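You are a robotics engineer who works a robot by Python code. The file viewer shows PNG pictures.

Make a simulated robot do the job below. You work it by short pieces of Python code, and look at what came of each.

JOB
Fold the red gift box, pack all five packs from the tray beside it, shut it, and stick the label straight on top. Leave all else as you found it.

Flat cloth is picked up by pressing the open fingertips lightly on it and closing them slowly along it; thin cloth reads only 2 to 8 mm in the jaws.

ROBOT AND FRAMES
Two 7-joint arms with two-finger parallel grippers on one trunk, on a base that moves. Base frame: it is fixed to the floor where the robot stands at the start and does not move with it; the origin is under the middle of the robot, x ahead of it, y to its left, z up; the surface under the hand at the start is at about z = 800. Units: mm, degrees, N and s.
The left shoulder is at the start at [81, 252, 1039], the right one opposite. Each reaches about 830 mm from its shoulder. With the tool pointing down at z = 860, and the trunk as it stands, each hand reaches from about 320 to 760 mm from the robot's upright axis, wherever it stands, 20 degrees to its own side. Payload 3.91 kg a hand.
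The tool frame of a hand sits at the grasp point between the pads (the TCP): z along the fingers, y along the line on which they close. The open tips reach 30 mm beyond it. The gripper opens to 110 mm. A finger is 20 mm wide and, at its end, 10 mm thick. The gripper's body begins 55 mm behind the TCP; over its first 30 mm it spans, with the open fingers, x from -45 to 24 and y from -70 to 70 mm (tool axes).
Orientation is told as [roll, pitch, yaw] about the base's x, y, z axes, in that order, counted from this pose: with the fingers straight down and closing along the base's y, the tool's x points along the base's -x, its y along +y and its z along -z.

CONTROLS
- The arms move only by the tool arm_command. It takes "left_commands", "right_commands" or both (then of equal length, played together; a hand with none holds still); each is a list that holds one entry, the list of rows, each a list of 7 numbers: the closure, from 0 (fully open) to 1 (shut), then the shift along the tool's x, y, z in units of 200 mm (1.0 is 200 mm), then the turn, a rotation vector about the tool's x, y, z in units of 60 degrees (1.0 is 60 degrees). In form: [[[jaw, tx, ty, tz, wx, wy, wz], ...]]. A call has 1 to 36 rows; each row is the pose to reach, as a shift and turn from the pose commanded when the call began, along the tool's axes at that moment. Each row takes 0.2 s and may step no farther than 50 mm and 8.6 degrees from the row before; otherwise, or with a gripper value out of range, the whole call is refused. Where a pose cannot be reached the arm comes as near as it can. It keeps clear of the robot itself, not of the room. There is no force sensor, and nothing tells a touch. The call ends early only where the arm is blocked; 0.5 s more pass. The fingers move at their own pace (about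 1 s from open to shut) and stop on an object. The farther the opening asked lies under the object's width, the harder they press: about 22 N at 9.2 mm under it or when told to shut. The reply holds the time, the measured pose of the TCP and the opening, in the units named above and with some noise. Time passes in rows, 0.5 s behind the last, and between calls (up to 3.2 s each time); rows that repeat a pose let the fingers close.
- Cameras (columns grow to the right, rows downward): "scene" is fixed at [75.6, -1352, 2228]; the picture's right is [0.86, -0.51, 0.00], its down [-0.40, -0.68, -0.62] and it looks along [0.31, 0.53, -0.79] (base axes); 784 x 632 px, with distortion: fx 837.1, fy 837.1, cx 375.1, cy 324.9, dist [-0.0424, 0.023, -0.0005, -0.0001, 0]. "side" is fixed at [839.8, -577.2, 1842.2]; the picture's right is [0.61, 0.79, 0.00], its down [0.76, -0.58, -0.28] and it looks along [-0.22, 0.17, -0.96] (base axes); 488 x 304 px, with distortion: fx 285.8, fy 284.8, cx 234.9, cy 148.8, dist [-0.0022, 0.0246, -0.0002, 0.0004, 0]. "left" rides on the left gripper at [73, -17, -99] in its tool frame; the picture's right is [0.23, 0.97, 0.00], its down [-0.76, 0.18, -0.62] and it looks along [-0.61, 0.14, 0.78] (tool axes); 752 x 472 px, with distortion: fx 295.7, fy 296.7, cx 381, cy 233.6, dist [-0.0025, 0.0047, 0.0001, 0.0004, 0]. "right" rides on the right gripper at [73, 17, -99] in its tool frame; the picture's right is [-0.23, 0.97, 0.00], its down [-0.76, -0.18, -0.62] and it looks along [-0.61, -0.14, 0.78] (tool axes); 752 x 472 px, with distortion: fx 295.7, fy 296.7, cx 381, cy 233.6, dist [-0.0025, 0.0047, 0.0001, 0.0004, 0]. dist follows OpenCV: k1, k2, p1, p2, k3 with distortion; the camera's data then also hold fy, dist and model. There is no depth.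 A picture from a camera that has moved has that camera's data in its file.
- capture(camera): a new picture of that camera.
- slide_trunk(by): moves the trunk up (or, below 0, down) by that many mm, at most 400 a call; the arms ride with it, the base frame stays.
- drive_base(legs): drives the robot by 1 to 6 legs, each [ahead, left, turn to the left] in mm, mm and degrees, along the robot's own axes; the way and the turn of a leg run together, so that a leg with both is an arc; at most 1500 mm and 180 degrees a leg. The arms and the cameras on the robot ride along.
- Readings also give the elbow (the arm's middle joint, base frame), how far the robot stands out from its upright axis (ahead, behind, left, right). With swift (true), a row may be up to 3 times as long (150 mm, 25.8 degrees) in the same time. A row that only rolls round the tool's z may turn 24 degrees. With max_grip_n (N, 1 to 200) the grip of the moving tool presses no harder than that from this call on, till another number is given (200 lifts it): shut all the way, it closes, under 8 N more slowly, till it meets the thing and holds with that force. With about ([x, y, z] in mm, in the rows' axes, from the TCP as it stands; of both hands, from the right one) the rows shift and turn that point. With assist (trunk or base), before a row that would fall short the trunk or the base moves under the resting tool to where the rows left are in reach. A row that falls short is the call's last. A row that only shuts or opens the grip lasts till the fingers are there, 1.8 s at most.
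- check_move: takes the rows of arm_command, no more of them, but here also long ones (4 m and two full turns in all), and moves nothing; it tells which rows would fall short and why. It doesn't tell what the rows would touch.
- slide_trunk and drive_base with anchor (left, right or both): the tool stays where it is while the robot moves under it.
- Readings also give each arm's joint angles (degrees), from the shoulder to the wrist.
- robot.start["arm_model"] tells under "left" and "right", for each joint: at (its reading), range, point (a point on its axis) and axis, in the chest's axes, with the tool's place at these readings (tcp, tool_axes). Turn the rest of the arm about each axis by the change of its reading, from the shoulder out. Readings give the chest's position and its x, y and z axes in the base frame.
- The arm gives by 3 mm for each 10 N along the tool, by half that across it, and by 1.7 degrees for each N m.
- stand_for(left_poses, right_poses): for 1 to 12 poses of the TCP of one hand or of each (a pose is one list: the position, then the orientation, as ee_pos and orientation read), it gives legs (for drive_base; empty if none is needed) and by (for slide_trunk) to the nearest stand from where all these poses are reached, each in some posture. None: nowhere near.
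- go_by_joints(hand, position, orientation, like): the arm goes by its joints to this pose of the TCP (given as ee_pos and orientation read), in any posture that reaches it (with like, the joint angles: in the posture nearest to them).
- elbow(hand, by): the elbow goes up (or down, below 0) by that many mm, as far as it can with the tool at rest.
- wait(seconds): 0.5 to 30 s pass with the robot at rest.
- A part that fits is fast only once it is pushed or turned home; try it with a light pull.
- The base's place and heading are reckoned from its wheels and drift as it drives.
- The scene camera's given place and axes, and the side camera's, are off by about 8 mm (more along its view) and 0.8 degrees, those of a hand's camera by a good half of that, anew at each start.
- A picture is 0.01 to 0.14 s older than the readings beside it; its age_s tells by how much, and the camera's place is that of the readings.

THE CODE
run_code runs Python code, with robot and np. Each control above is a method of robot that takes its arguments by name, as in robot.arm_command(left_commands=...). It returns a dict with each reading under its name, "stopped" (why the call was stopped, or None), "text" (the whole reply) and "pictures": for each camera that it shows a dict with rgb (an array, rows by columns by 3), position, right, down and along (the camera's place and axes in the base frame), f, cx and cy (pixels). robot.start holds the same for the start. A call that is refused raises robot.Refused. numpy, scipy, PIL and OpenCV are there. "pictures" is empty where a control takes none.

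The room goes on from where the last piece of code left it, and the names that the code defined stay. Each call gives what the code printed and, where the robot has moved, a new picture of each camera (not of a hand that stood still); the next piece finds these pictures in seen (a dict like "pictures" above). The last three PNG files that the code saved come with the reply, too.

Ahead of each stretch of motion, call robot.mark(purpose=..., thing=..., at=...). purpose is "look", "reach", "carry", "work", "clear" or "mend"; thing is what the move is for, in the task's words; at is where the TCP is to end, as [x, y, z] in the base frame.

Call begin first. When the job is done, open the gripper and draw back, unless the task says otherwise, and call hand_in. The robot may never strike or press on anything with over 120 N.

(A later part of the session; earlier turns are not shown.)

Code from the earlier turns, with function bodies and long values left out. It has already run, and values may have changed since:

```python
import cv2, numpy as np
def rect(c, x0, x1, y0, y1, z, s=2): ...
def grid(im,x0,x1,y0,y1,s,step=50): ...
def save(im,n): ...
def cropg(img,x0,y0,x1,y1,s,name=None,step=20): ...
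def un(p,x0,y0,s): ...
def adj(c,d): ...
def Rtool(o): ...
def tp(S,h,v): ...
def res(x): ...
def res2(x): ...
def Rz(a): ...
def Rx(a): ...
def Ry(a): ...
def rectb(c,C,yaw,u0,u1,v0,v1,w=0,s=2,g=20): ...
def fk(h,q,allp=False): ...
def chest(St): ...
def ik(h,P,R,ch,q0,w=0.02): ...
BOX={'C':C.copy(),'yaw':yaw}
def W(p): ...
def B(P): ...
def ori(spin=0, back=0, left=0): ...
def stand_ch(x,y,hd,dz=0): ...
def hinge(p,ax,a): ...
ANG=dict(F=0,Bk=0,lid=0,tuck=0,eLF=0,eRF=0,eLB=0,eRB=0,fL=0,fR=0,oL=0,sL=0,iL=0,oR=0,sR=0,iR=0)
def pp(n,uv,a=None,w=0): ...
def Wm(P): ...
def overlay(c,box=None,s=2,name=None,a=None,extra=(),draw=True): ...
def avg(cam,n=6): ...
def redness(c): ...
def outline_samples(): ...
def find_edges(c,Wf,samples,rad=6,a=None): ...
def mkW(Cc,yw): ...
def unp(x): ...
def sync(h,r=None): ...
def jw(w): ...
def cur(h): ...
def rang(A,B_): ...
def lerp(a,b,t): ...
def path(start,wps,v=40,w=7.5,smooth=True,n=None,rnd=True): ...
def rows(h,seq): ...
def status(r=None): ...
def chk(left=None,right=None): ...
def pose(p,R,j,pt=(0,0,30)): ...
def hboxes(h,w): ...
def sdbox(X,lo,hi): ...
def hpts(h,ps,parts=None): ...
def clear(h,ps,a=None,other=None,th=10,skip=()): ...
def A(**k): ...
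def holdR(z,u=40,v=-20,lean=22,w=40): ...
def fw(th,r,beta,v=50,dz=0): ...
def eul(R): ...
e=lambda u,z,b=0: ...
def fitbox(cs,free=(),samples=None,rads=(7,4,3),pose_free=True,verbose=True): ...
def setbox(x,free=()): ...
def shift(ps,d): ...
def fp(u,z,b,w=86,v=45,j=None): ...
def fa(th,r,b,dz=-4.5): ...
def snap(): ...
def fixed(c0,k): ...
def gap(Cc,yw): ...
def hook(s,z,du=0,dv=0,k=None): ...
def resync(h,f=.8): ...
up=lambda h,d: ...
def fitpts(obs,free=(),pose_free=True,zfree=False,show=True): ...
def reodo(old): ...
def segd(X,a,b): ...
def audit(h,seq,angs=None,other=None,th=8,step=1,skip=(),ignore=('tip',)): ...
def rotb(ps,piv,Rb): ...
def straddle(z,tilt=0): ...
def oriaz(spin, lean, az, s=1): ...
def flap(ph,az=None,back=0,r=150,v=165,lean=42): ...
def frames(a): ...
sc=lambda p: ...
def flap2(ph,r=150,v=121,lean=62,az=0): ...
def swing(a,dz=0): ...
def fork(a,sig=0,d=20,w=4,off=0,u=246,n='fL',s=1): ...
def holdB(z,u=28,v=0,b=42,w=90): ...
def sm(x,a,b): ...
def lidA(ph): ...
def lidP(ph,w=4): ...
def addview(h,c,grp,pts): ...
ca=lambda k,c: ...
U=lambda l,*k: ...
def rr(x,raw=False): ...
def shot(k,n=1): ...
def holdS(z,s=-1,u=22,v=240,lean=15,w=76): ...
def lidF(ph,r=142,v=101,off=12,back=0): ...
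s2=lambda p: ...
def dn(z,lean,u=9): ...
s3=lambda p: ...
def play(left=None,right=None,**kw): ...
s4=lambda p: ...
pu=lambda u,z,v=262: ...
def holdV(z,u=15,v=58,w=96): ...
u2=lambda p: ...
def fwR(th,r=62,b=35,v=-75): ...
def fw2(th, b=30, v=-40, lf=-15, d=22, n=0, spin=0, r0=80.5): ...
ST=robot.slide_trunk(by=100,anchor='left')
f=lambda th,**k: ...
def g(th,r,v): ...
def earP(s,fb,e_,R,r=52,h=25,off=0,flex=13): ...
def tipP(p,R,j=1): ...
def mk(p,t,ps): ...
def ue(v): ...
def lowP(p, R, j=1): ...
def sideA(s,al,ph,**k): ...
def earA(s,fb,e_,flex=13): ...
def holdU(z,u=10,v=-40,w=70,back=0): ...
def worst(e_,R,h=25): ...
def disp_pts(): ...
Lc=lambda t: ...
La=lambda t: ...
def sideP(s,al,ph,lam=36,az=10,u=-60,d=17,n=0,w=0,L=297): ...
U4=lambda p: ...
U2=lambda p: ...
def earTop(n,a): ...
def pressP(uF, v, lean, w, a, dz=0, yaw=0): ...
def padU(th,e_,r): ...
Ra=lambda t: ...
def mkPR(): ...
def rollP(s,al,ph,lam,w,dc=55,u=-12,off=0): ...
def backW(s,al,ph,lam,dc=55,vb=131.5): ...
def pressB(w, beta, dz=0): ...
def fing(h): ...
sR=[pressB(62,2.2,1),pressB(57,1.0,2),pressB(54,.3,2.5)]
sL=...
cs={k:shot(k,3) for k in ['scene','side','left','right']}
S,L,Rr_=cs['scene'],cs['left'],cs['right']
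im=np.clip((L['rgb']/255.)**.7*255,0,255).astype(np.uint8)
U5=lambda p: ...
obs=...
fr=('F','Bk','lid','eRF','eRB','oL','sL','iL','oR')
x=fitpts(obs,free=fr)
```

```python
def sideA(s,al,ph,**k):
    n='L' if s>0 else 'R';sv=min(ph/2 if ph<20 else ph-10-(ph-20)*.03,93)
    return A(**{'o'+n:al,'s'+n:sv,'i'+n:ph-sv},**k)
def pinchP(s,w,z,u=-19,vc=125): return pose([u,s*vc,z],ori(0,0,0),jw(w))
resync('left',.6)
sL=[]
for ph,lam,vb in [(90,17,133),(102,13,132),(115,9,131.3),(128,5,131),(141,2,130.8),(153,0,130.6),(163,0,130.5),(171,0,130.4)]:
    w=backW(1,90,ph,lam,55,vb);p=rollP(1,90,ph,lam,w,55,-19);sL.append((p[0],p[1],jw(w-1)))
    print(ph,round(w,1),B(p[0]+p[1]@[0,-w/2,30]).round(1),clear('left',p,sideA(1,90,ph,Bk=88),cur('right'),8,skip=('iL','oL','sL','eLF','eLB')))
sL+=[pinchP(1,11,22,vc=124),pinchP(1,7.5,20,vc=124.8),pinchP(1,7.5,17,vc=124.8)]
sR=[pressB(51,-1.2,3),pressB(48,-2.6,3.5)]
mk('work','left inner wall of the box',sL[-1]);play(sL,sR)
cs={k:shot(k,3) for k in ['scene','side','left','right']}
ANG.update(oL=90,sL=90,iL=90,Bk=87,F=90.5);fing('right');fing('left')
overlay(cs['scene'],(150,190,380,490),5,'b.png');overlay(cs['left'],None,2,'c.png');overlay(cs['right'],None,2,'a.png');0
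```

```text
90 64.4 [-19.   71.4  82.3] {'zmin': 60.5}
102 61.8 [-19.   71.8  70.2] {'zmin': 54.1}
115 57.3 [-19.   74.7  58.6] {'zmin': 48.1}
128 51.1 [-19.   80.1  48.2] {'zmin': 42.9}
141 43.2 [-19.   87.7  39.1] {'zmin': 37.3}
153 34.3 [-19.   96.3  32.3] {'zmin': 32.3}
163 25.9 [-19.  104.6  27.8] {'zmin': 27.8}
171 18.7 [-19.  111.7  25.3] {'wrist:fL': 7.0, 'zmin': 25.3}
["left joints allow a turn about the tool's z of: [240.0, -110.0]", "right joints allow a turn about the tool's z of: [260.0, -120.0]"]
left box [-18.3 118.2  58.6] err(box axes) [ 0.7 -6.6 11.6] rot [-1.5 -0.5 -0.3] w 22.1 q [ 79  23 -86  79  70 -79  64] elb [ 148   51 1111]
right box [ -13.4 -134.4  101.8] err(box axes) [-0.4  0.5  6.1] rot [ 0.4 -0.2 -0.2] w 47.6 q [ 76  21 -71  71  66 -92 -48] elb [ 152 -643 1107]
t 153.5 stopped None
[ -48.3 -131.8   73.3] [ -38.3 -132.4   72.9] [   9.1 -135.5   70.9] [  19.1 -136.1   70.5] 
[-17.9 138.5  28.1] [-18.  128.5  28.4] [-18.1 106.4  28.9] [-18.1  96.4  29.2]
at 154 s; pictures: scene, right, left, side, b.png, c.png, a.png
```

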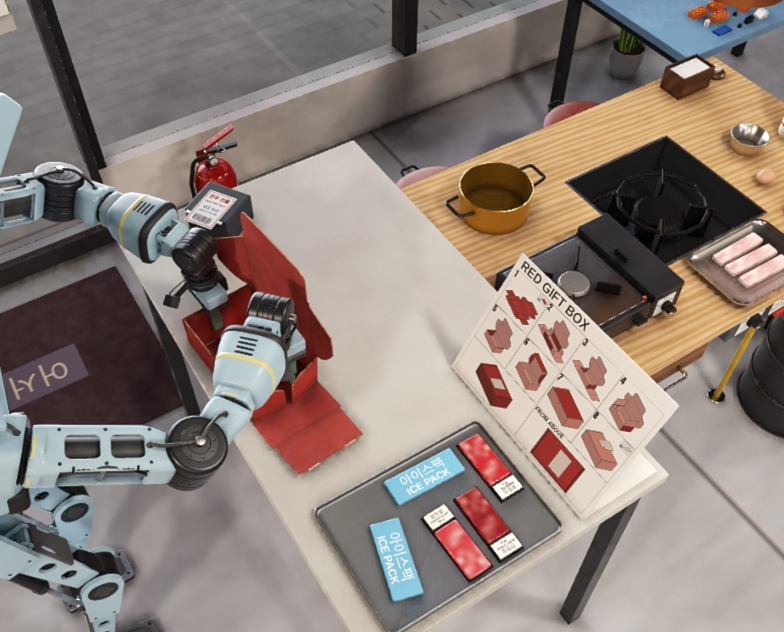

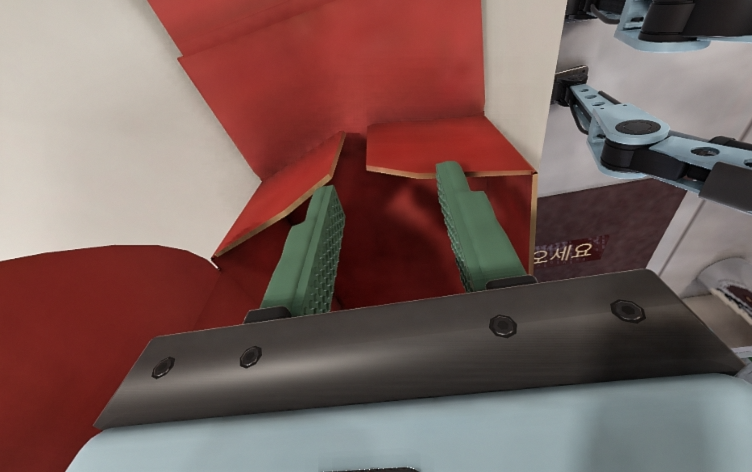

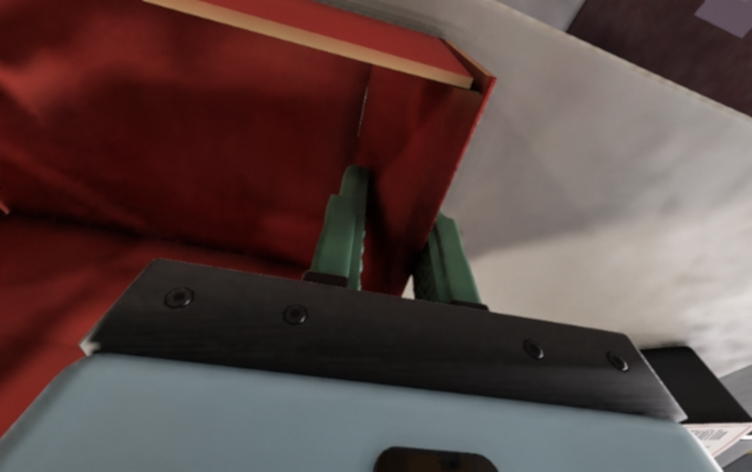

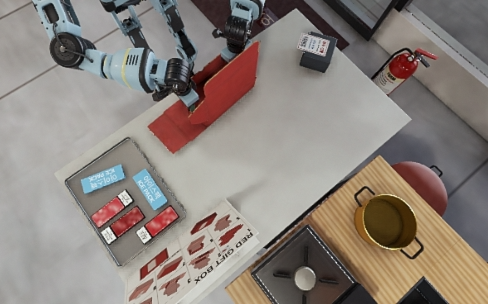

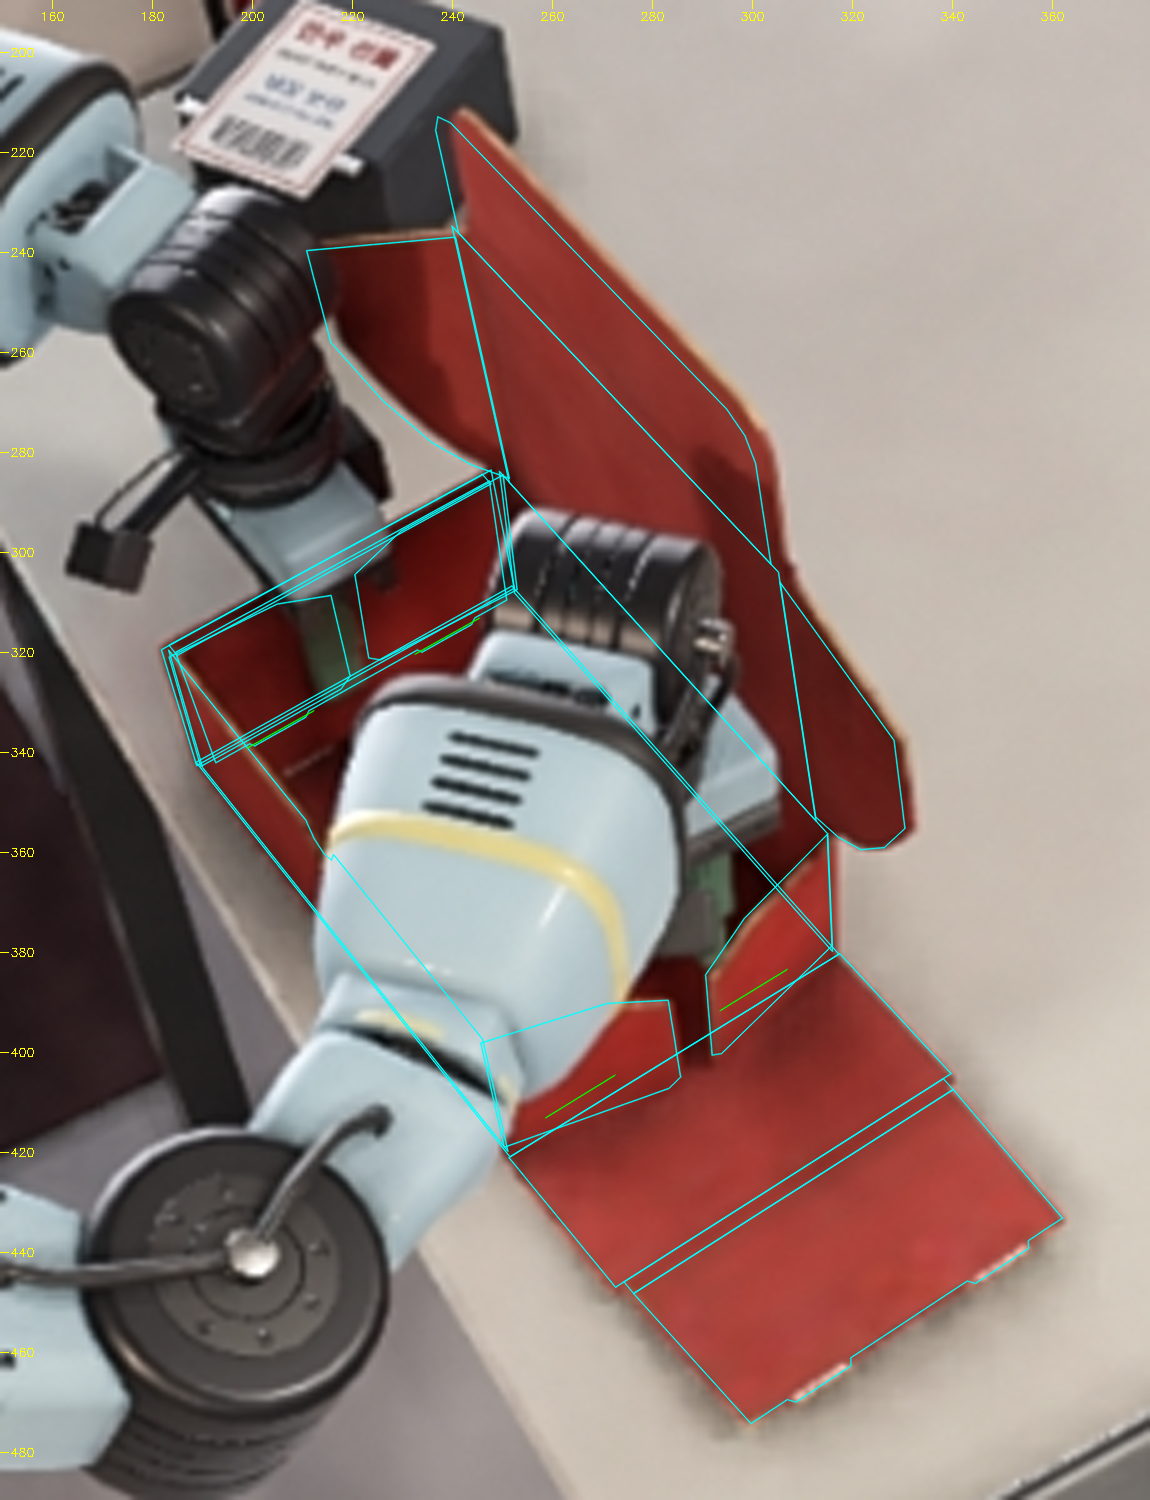

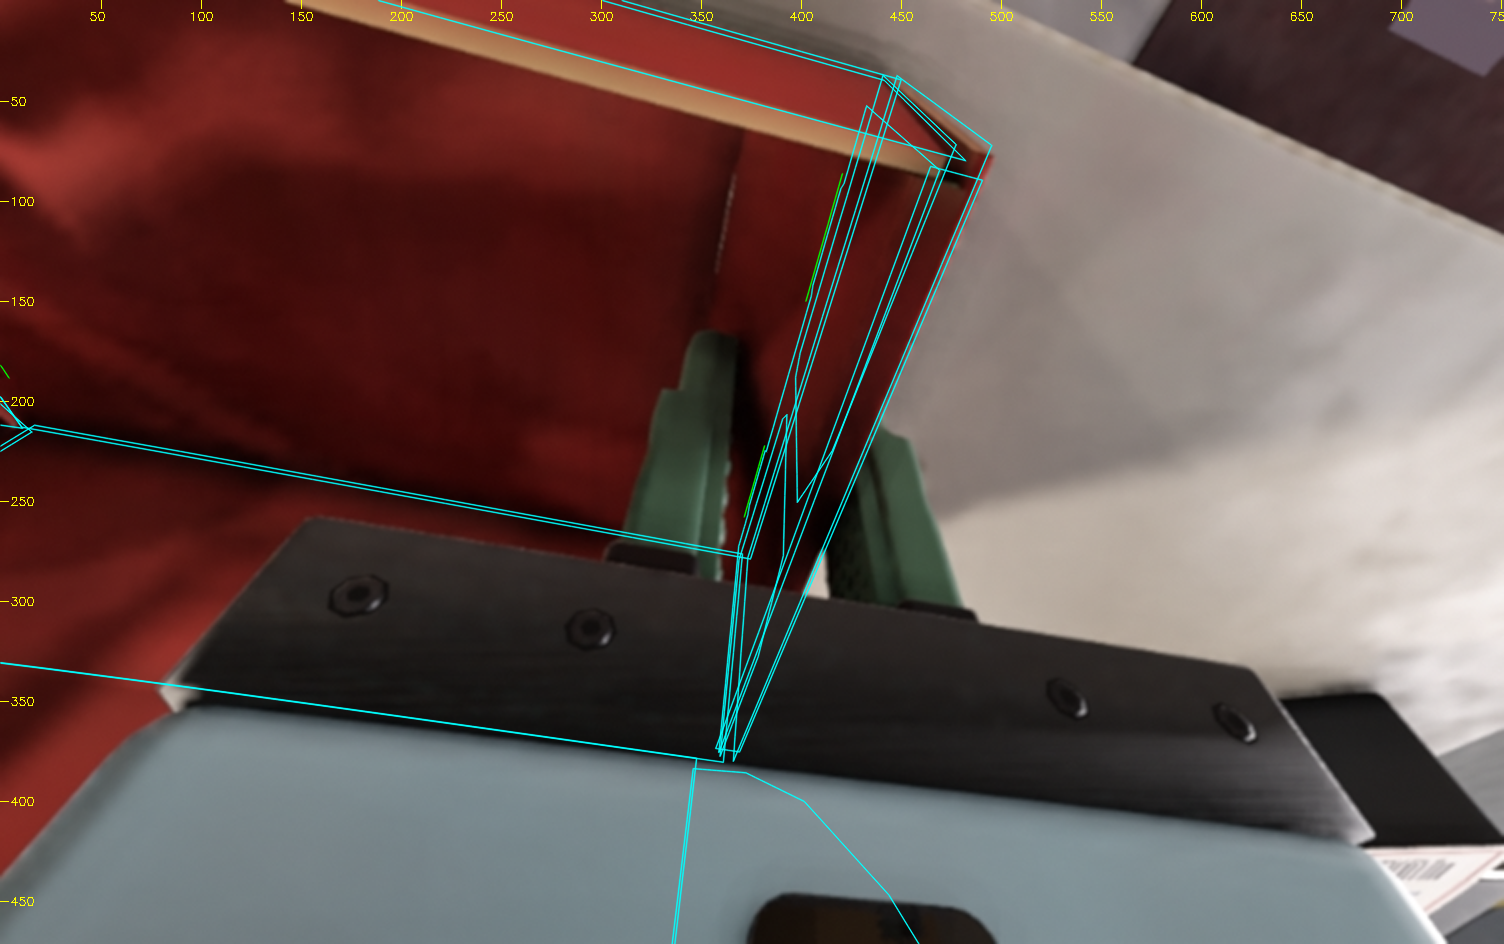

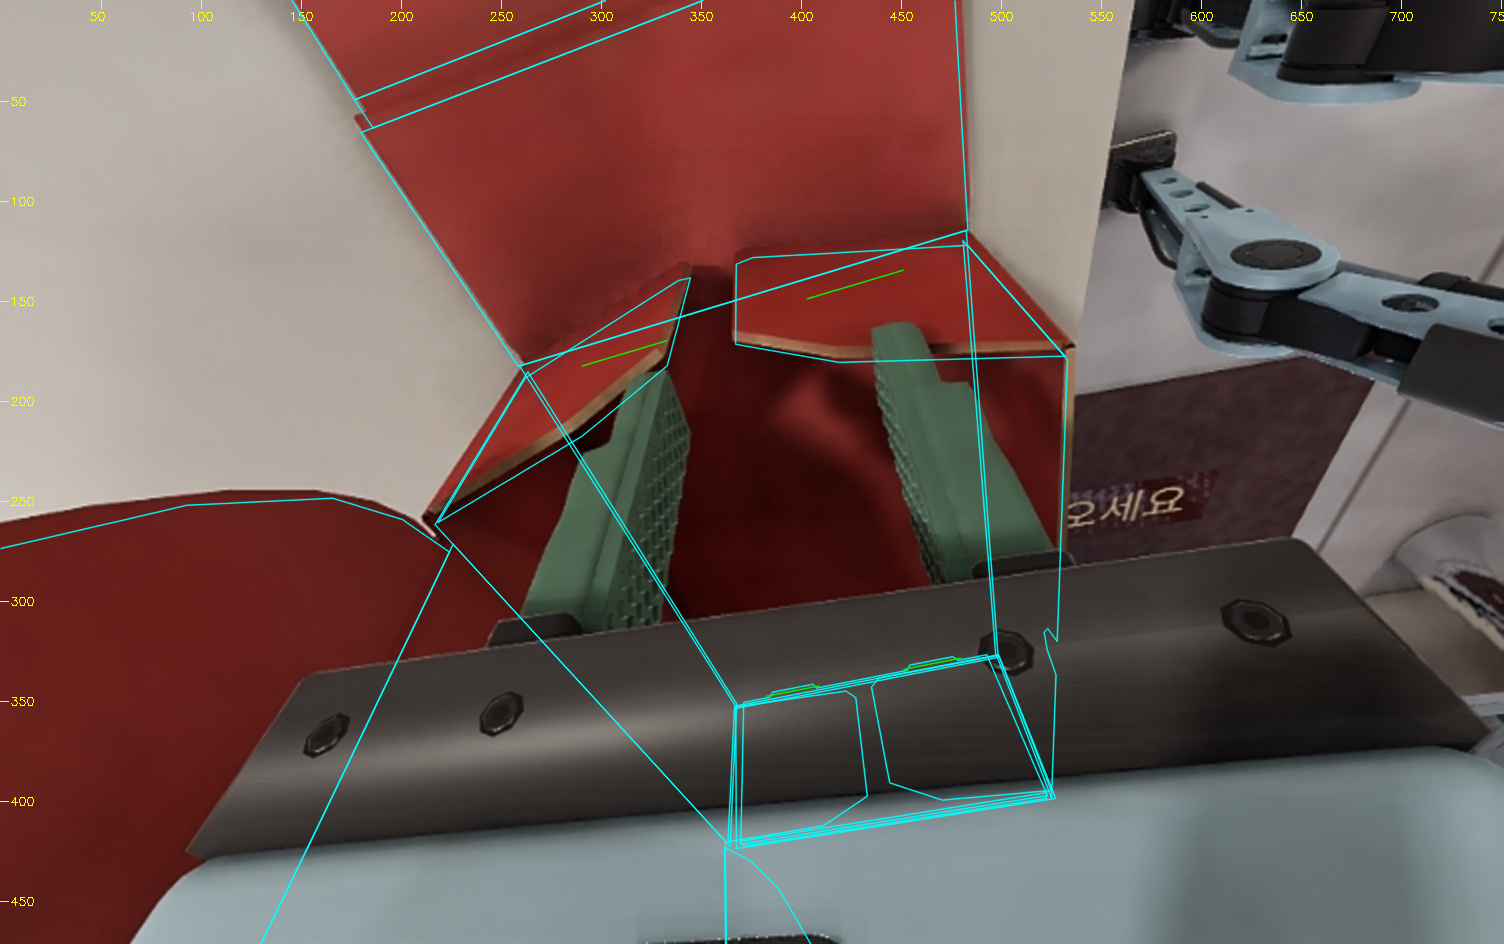

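```python
sL=[pinchP(1,7.5,23,vc=123.5),pinchP(1,7,28,vc=123.5),pinchP(1,7,31,vc=124),pinchP(1,7,32,vc=124.6)]
mk('work','left inner wall of the box',sL[-1]);play(sL)
cs={k:shot(k,3) for k in ['scene','side','left','right']}
fing('right');fing('left')
def bright(c): return {**c,'rgb':np.clip((c['rgb']/255.)**.65*255,0,255).astype(np.uint8)}
overlay(bright(cs['scene']),(170,260,300,380),9,'b.png',draw=False);overlay(bright(cs['left']),(250,0,560,310),4,'c.png',draw=False);overlay(bright(cs['left']),(250,0,560,310),4,'a.png');0
```

```text
["left joints allow a turn about the tool's z of: [240.0, -110.0]"]
left box [-21.5 121.   61.1] err(box axes) [-2.5 -3.6 -0.9] rot [-1.   0.1 -0. ] w 21.4 q [ 79  23 -86  80  70 -80  64] elb [ 146   57 1111]
right box [ -12.1 -132.   101.3] err(box axes) [0.8 2.9 5.6] rot [ 0.2 -0.  -0.1] w 48.4 q [ 77  21 -70  71  66 -92 -47] elb [ 151 -647 1103]
t 154.5 stopped None
[ -47.6 -129.4   72.9] [ -37.6 -130.1   72.5] [  10.7 -133.1   70.3] [  20.6 -133.7   69.8] 
[-21.5 141.1  30.8] [-21.5 131.1  31. ] [-21.5 109.7  31.3] [-21.5  99.8  31.5]
at 155 s; pictures: scene, left, side, b.png, c.png, a.png
```

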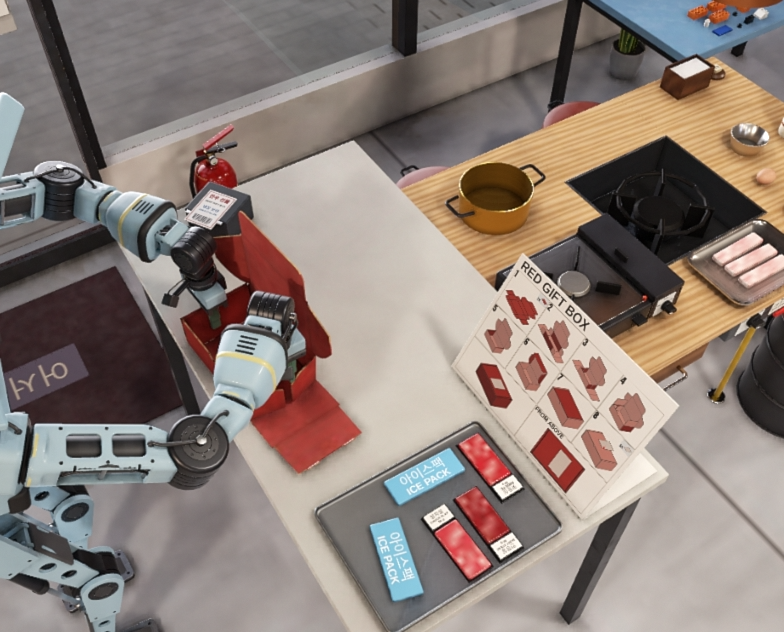

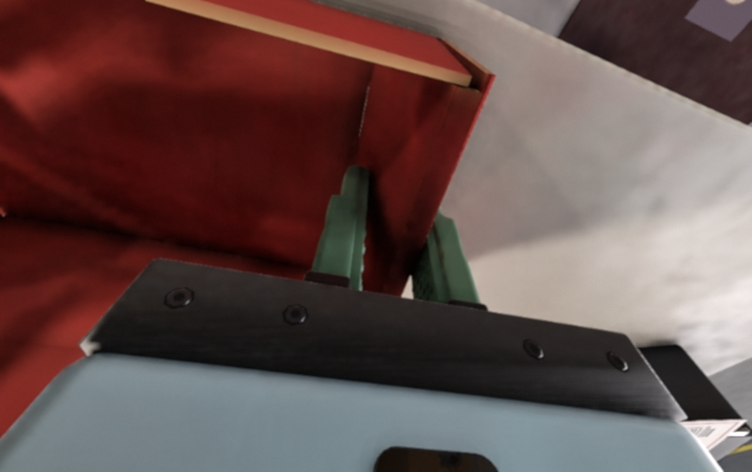

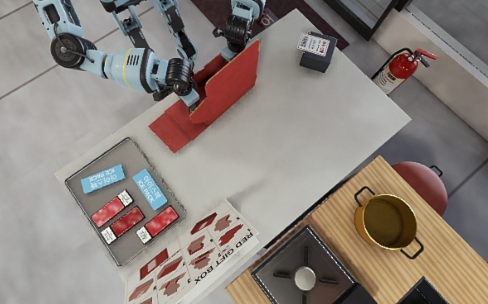

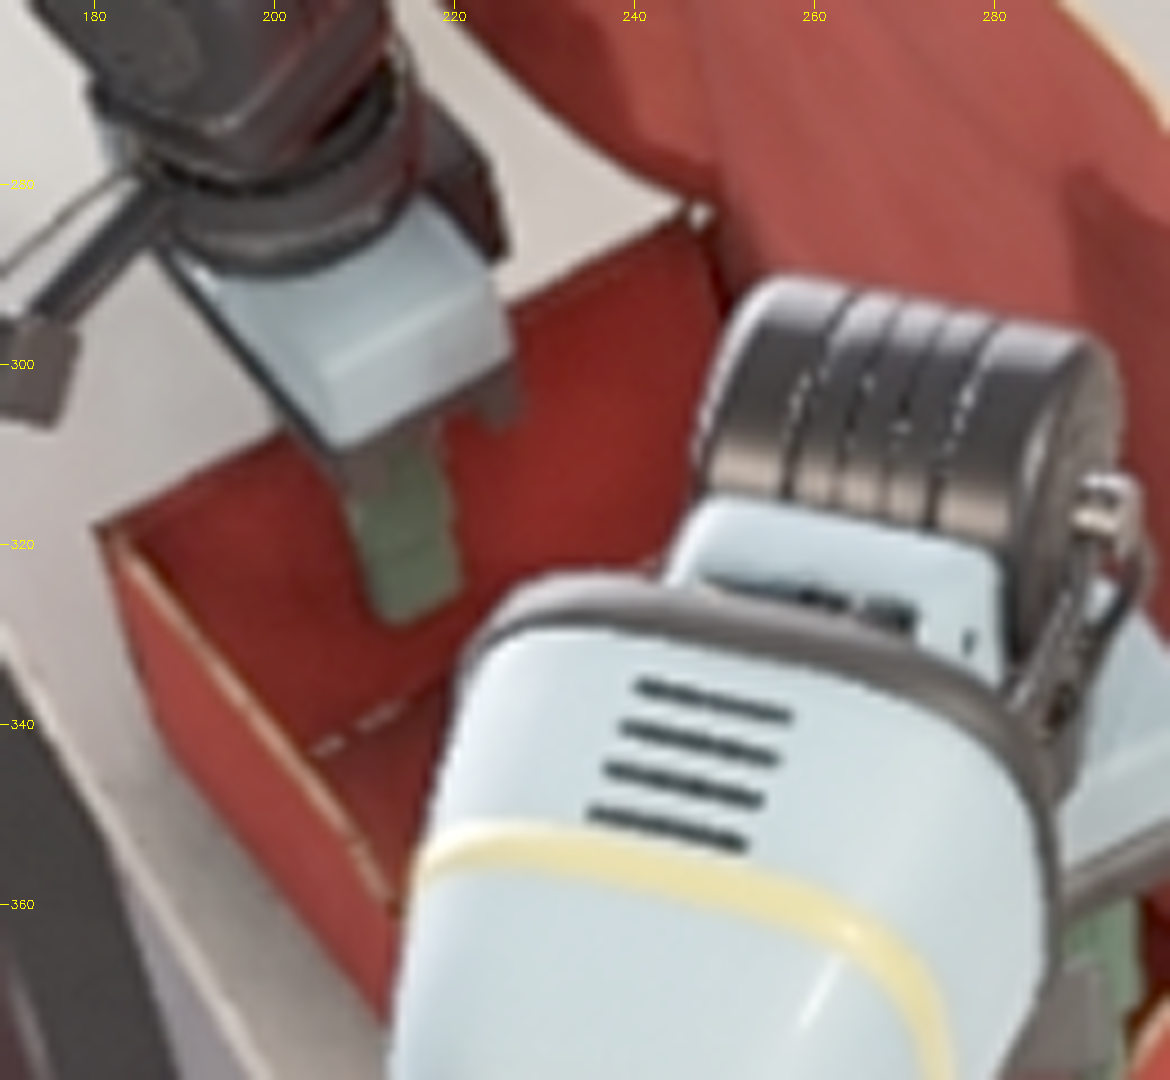

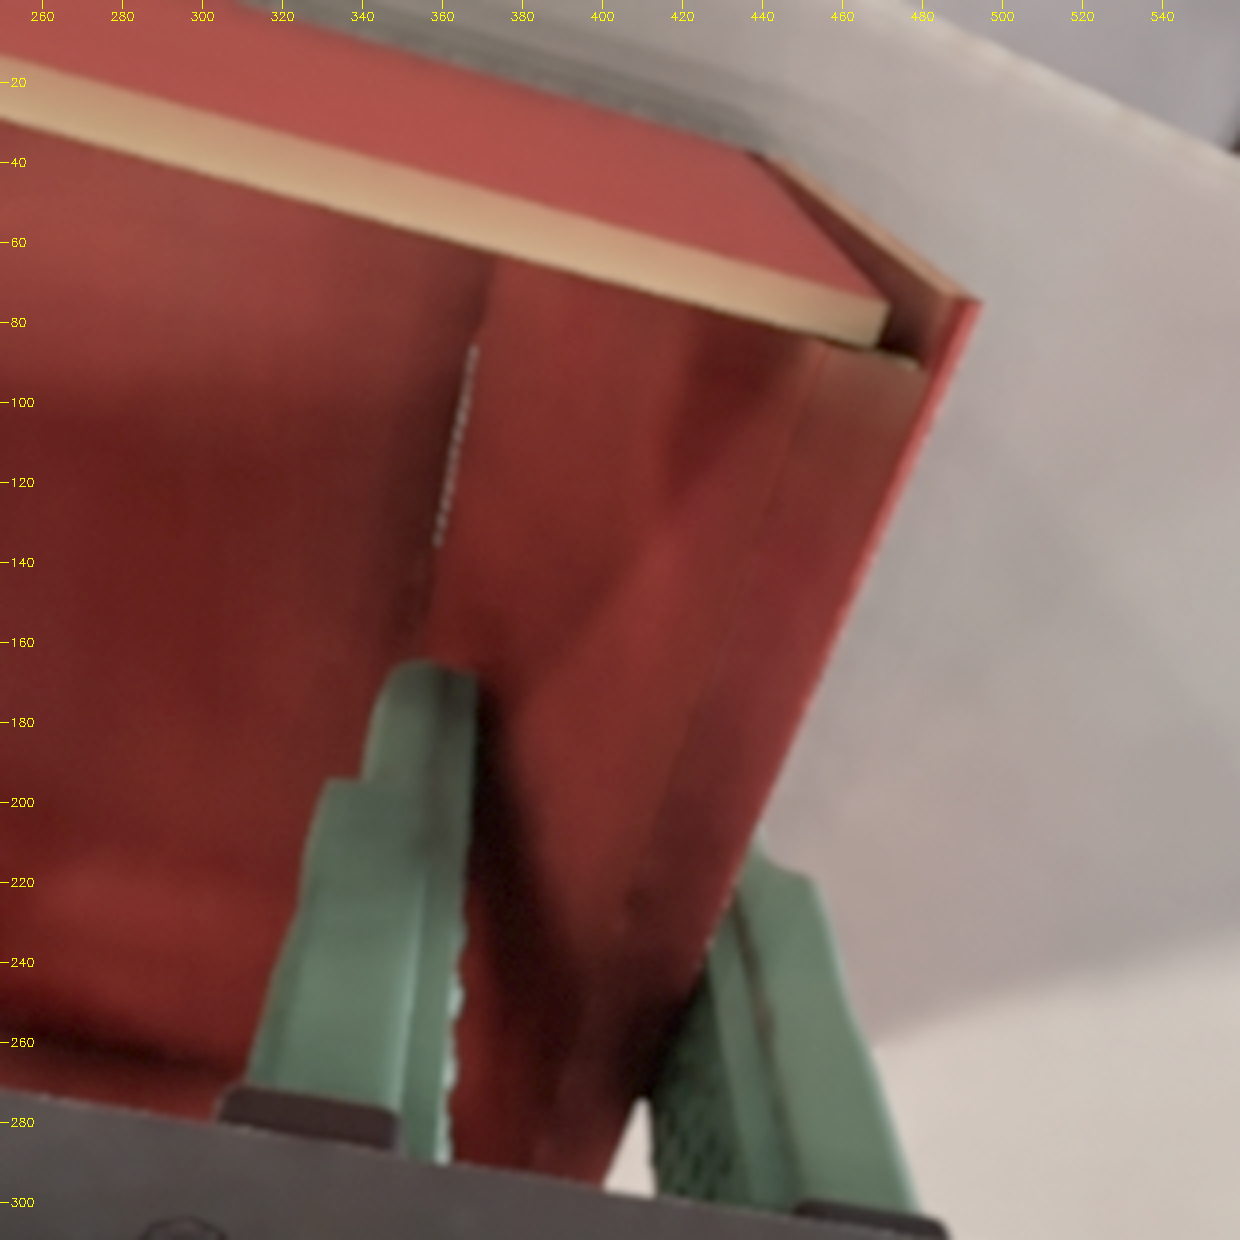

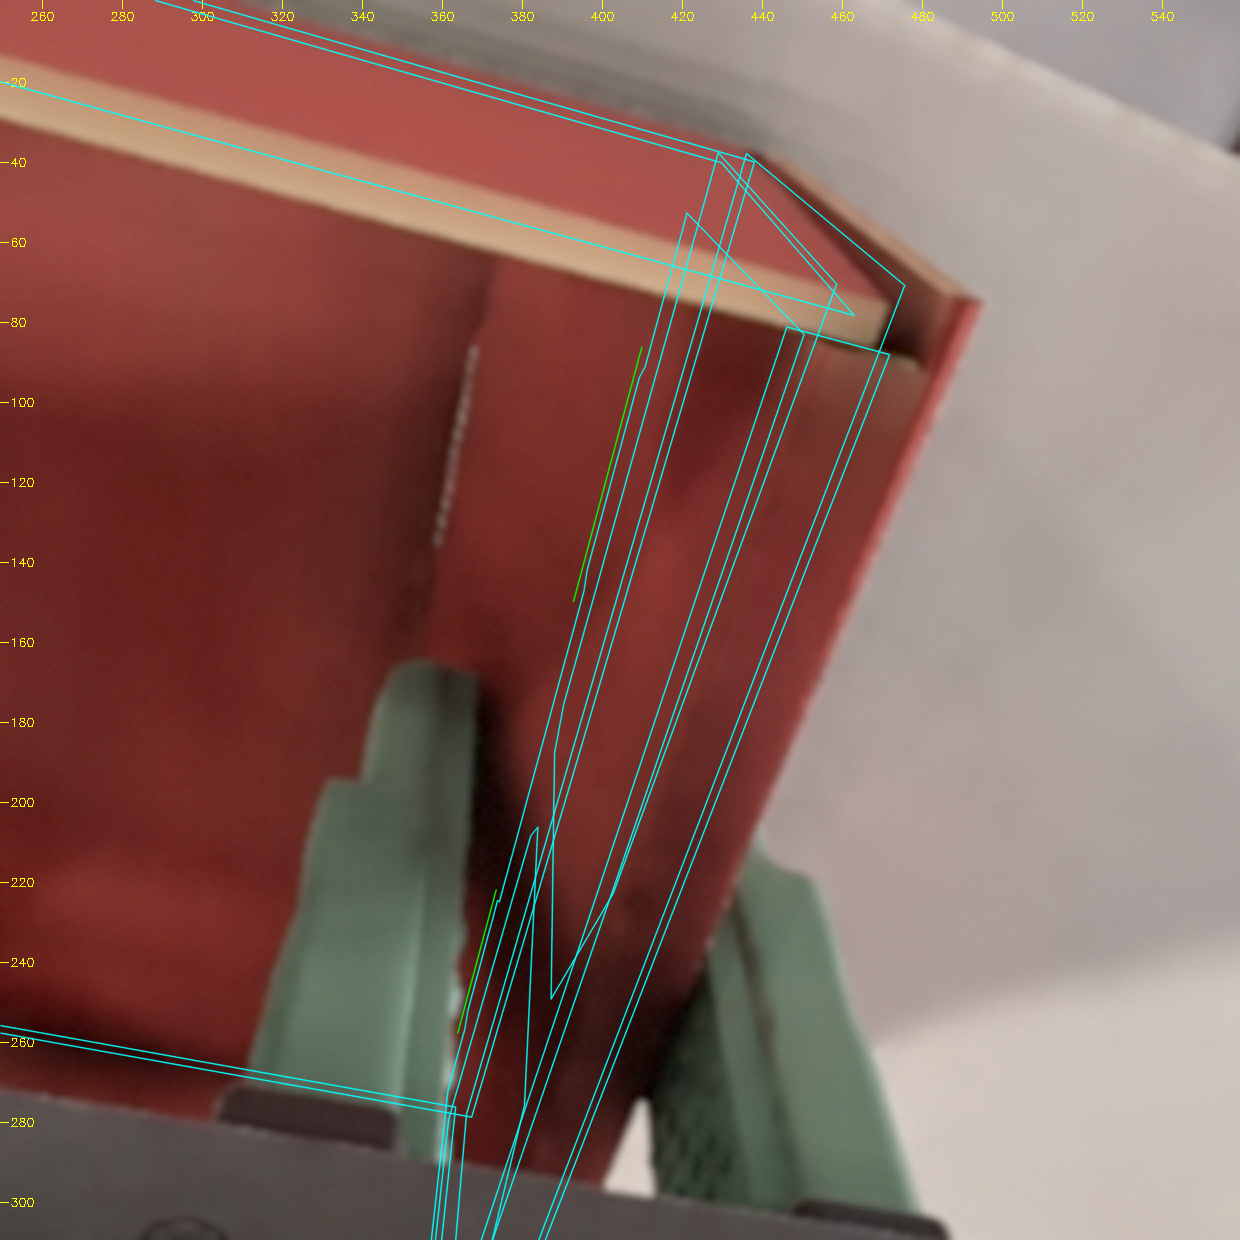

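```python
S,L,Rr_=cs['scene'],cs['left'],cs['right']
Z=lambda p:un(p,250,0,4);Z9=lambda p:un(p,170,260,9)
ANG.update(sL=110,iL=55)
obs=[(L,'oL',(-82,208.5,-3),Z((983,301))),(L,'iL',(-78,215.5,-3),Z((826,338))),(L,'iL',(-58,294,-3),Z((487,320))),(L,'iL',(-55,295.5,-3),Z((474,346))),(L,'iL',(-31,295.5,-3),Z((437,545))),(L,'F',(-162,125,-3),Z((889,303))),(L,'F',(-162,125,0),Z((877,347))),(L,'oL',(-82,129,-3),Z((770,153))),
(S,'iL',(-55,295.5,-3),Z9((315,752))),(S,'iL',(-31,295.5,-3),Z9((397,707))),(S,'oL',(-82,208.5,-3),Z9((92,527))),(S,'oL',(82,208.5,-3),Z9((683,203))),(L,'Bk',(82,-125),np.array([3.,215.]))]
fr=('F','oL','sL','iL')
x=fitpts(obs,free=fr,zfree=True);
a=A(**dict(zip(fr,x[3:])));print(pp('iL',[(-43,297),(-43,215.5)],a,-1.5).round(1),pp('iL',[(-43,297)],a,0).round(1))
overlay(bright(Rr_),None,2,'a.png',draw=False);overlay(bright(cs['side']),(150,10,300,150),9,'b.png',draw=False)
print(ST['text'])
```

```text
shift [-1.1  1.4  0. ] yaw 7.23 dz 1.0 {'F': 92.2, 'oL': 89.4, 'sL': 66.5, 'iL': 98.8} res [2.4 0.9 1.7 1.  0.2 0.9 1.4 3.  1.5 2.2 0.7 1.1 1.6]
[[-43.  101.    3.4]
 [-43.  122.5  82. ]] [[-43.  102.4   3. ]]
time: 154.5
left_ee_pos: [331.1, -188.7, 865.1]
left_orientation: [-1.0, 0.1, 7.3]
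left_width: 21.4
left_joint angles: [78.9, 23.4, -85.6, 80.2, 69.6, -80.3, 64.4]
left_elbow: [145.7, 57.0, 1110.7]
right_ee_pos: [372.6, -438.4, 905.3]
right_orientation: [2.6, -0.6, 93.7]
right_width: 48.4
right_joint angles: [76.6, 20.7, -70.5, 71.1, 66.2, -92.1, -47.2]
right_elbow: [150.8, -647.1, 1103.4]
left joints allow a turn about the tool's z of: [240.0, -110.0]
trunk travel left (down, up): [-491.0, 23.0]
robot x, y, heading: [-166.8, -303.7, 0.6]
stands out: [602.0, 280.0, 426.0, 422.0]
chest position: [-163.2, -304.4, 1243.3]
chest axes: [[0.9751, 0.006, -0.2216], [-0.0062, 1.0, 0.0001], [0.2216, 0.0013, 0.9751]]
at 155 s; pictures: a.png, b.png
```

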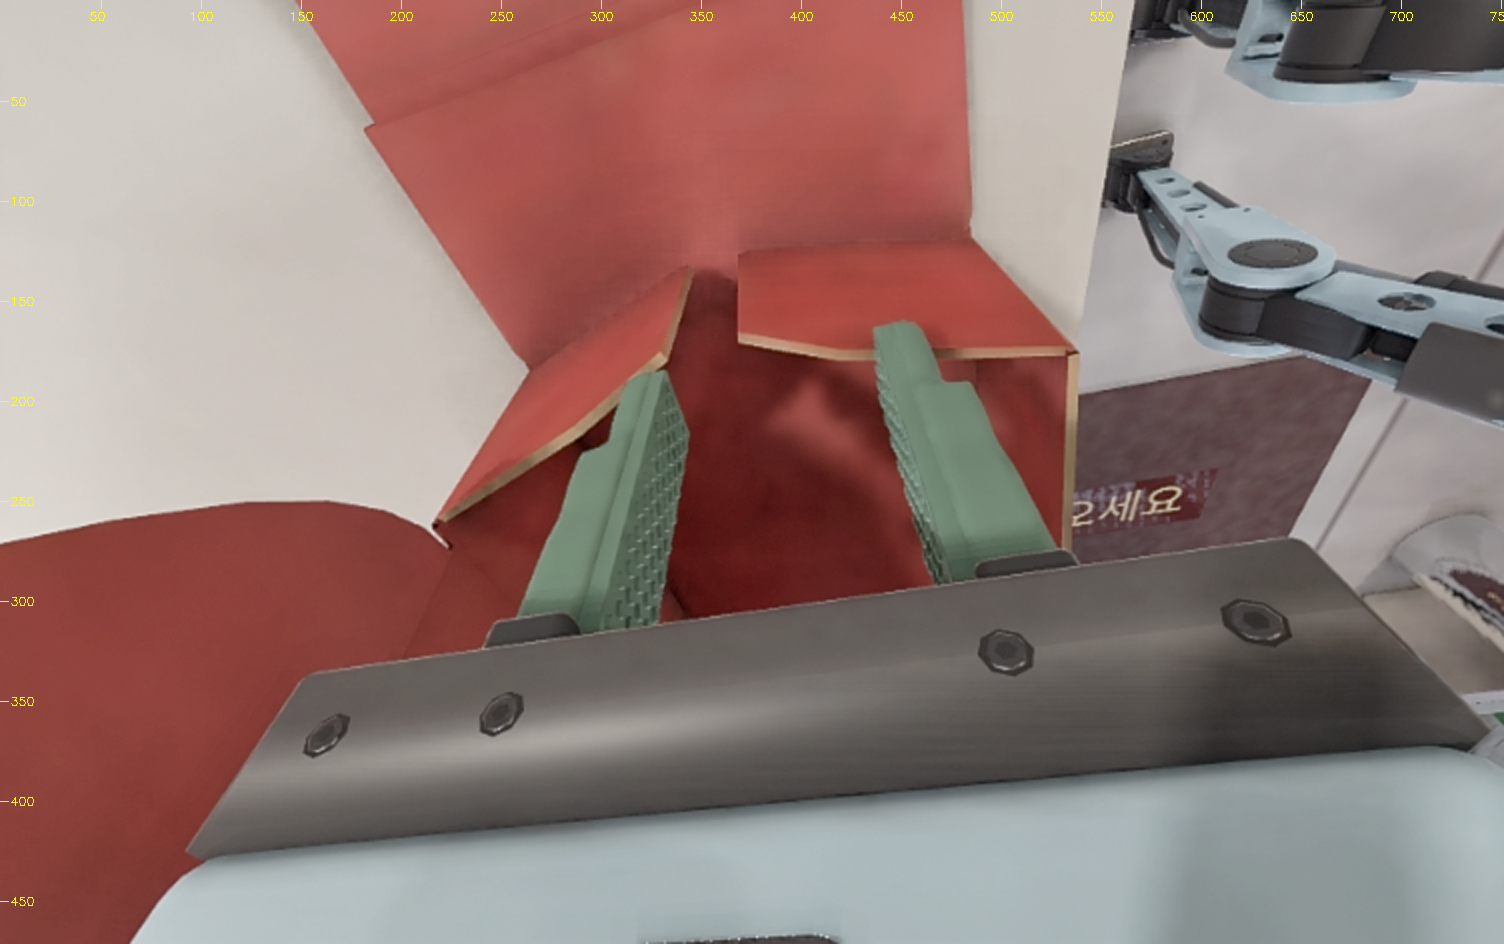

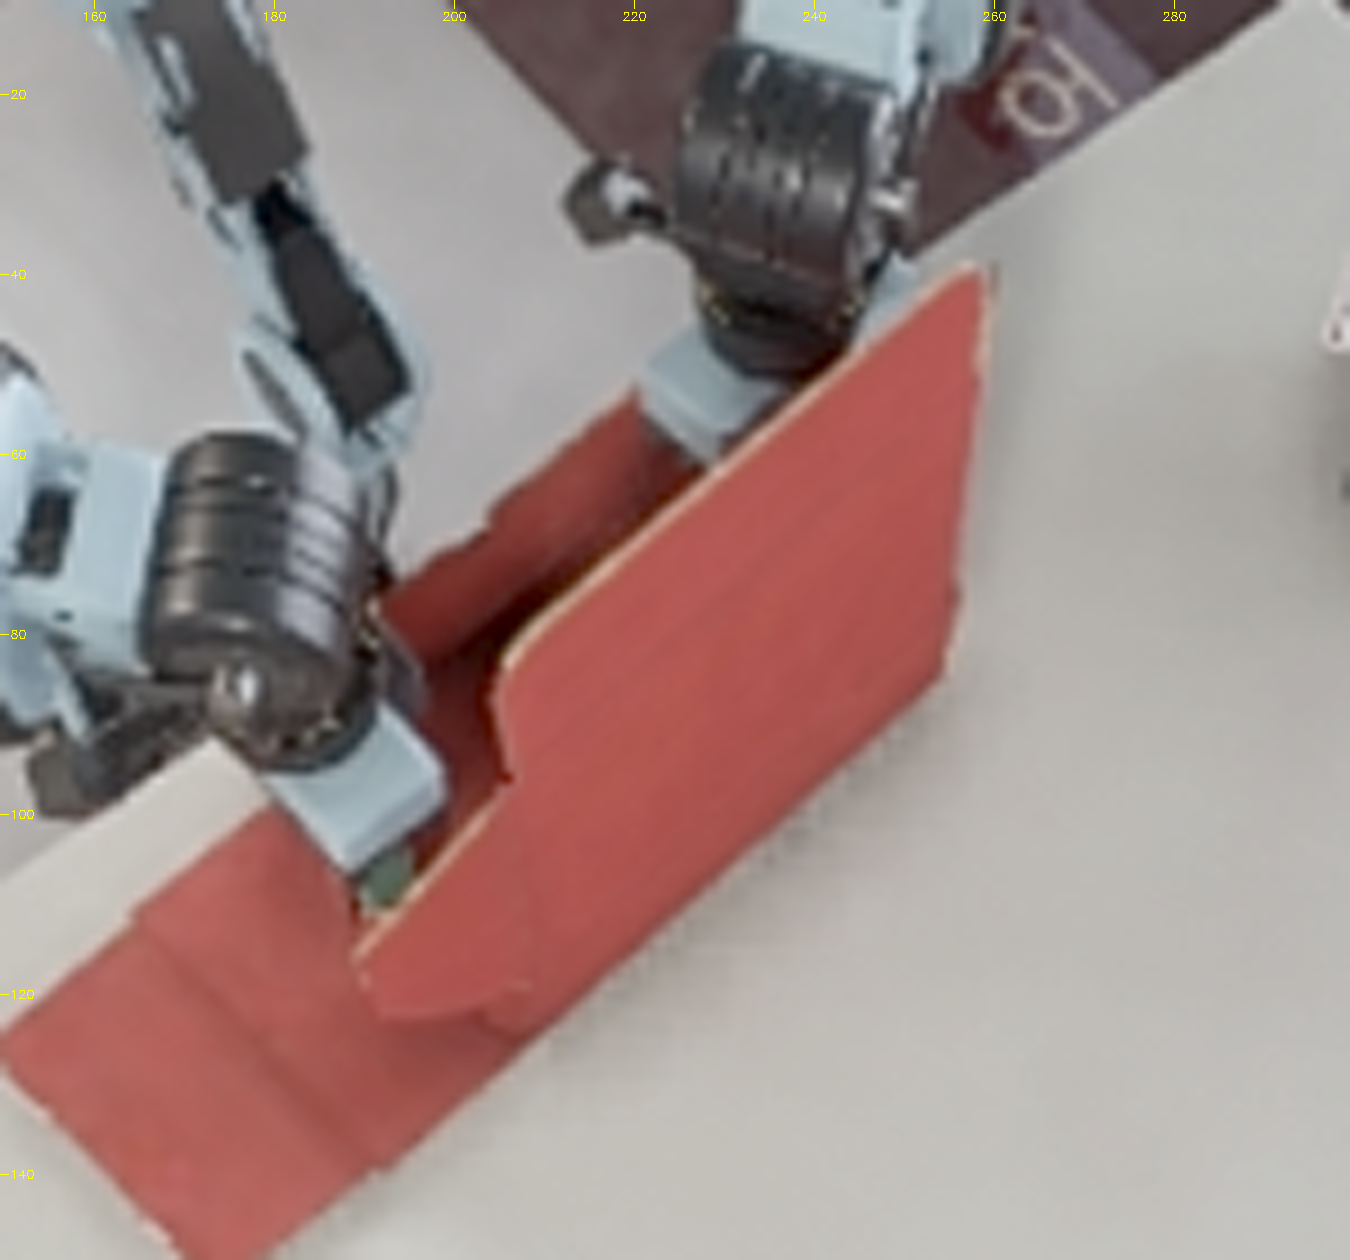

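```python
setbox(np.r_[x[:3]]);ANG.update(sL=88,iL=77)
sR=[shift(cur('right'),[0,0,4.5]),shift(cur('right'),[0,0,9.5])]
sL=[pinchP(1,22,28,u=-18,vc=121),pinchP(1,29,16,u=-18,vc=118),pinchP(1,32,6,u=-18,vc=116.5),pinchP(1,30,3.5,u=-18,vc=116.5),pinchP(1,12,3.5,u=-18,vc=120),pinchP(1,2,4.5,u=-18,vc=124),pinchP(1,2,4.5,u=-18,vc=125)]
mk('work','left inner wall of the box',sL[-1]);play(sL,sR)
cs={k:shot(k,3) for k in ['scene','side','left','right']}
fing('right');fing('left');ANG.update(sL=90,iL=90)
overlay(bright(cs['scene']),(170,260,300,380),9,'b.png',draw=False);overlay(bright(cs['left']),(250,0,560,310),4,'c.png',draw=False);overlay(bright(cs['left']),(250,0,560,310),4,'a.png');0
```

```text
["left joints allow a turn about the tool's z of: [230.0, -150.0]", "right joints allow a turn about the tool's z of: [260.0, -120.0]"]
left box [-17.8 124.8  32.8] err(box axes) [ 0.2 -0.2 -1.7] rot [ 0.  -0.2  0.2] w 9.1 q [ 78  22 -88  77  68 -78  63] elb [ 142   49 1104]
right box [ -11.2 -137.8  109.9] err(box axes) [ 0.4 -1.5  4.7] rot [ 0.1 -0.2  0. ] w 48.4 q [ 77  21 -70  72  66 -93 -47] elb [ 154 -647 1108]
t 156.7 stopped None
[ -46.5 -135.4   81.4] [ -36.6 -136.    81. ] [  11.7 -138.9   79. ] [  21.7 -139.4   78.5] 
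[-17.7 139.3   2.8] [-17.7 129.3   2.8] [-17.7 120.2   2.8] [-17.6 110.2   2.8]
at 157 s; pictures: scene, right, left, side, b.png, c.png, a.png
```

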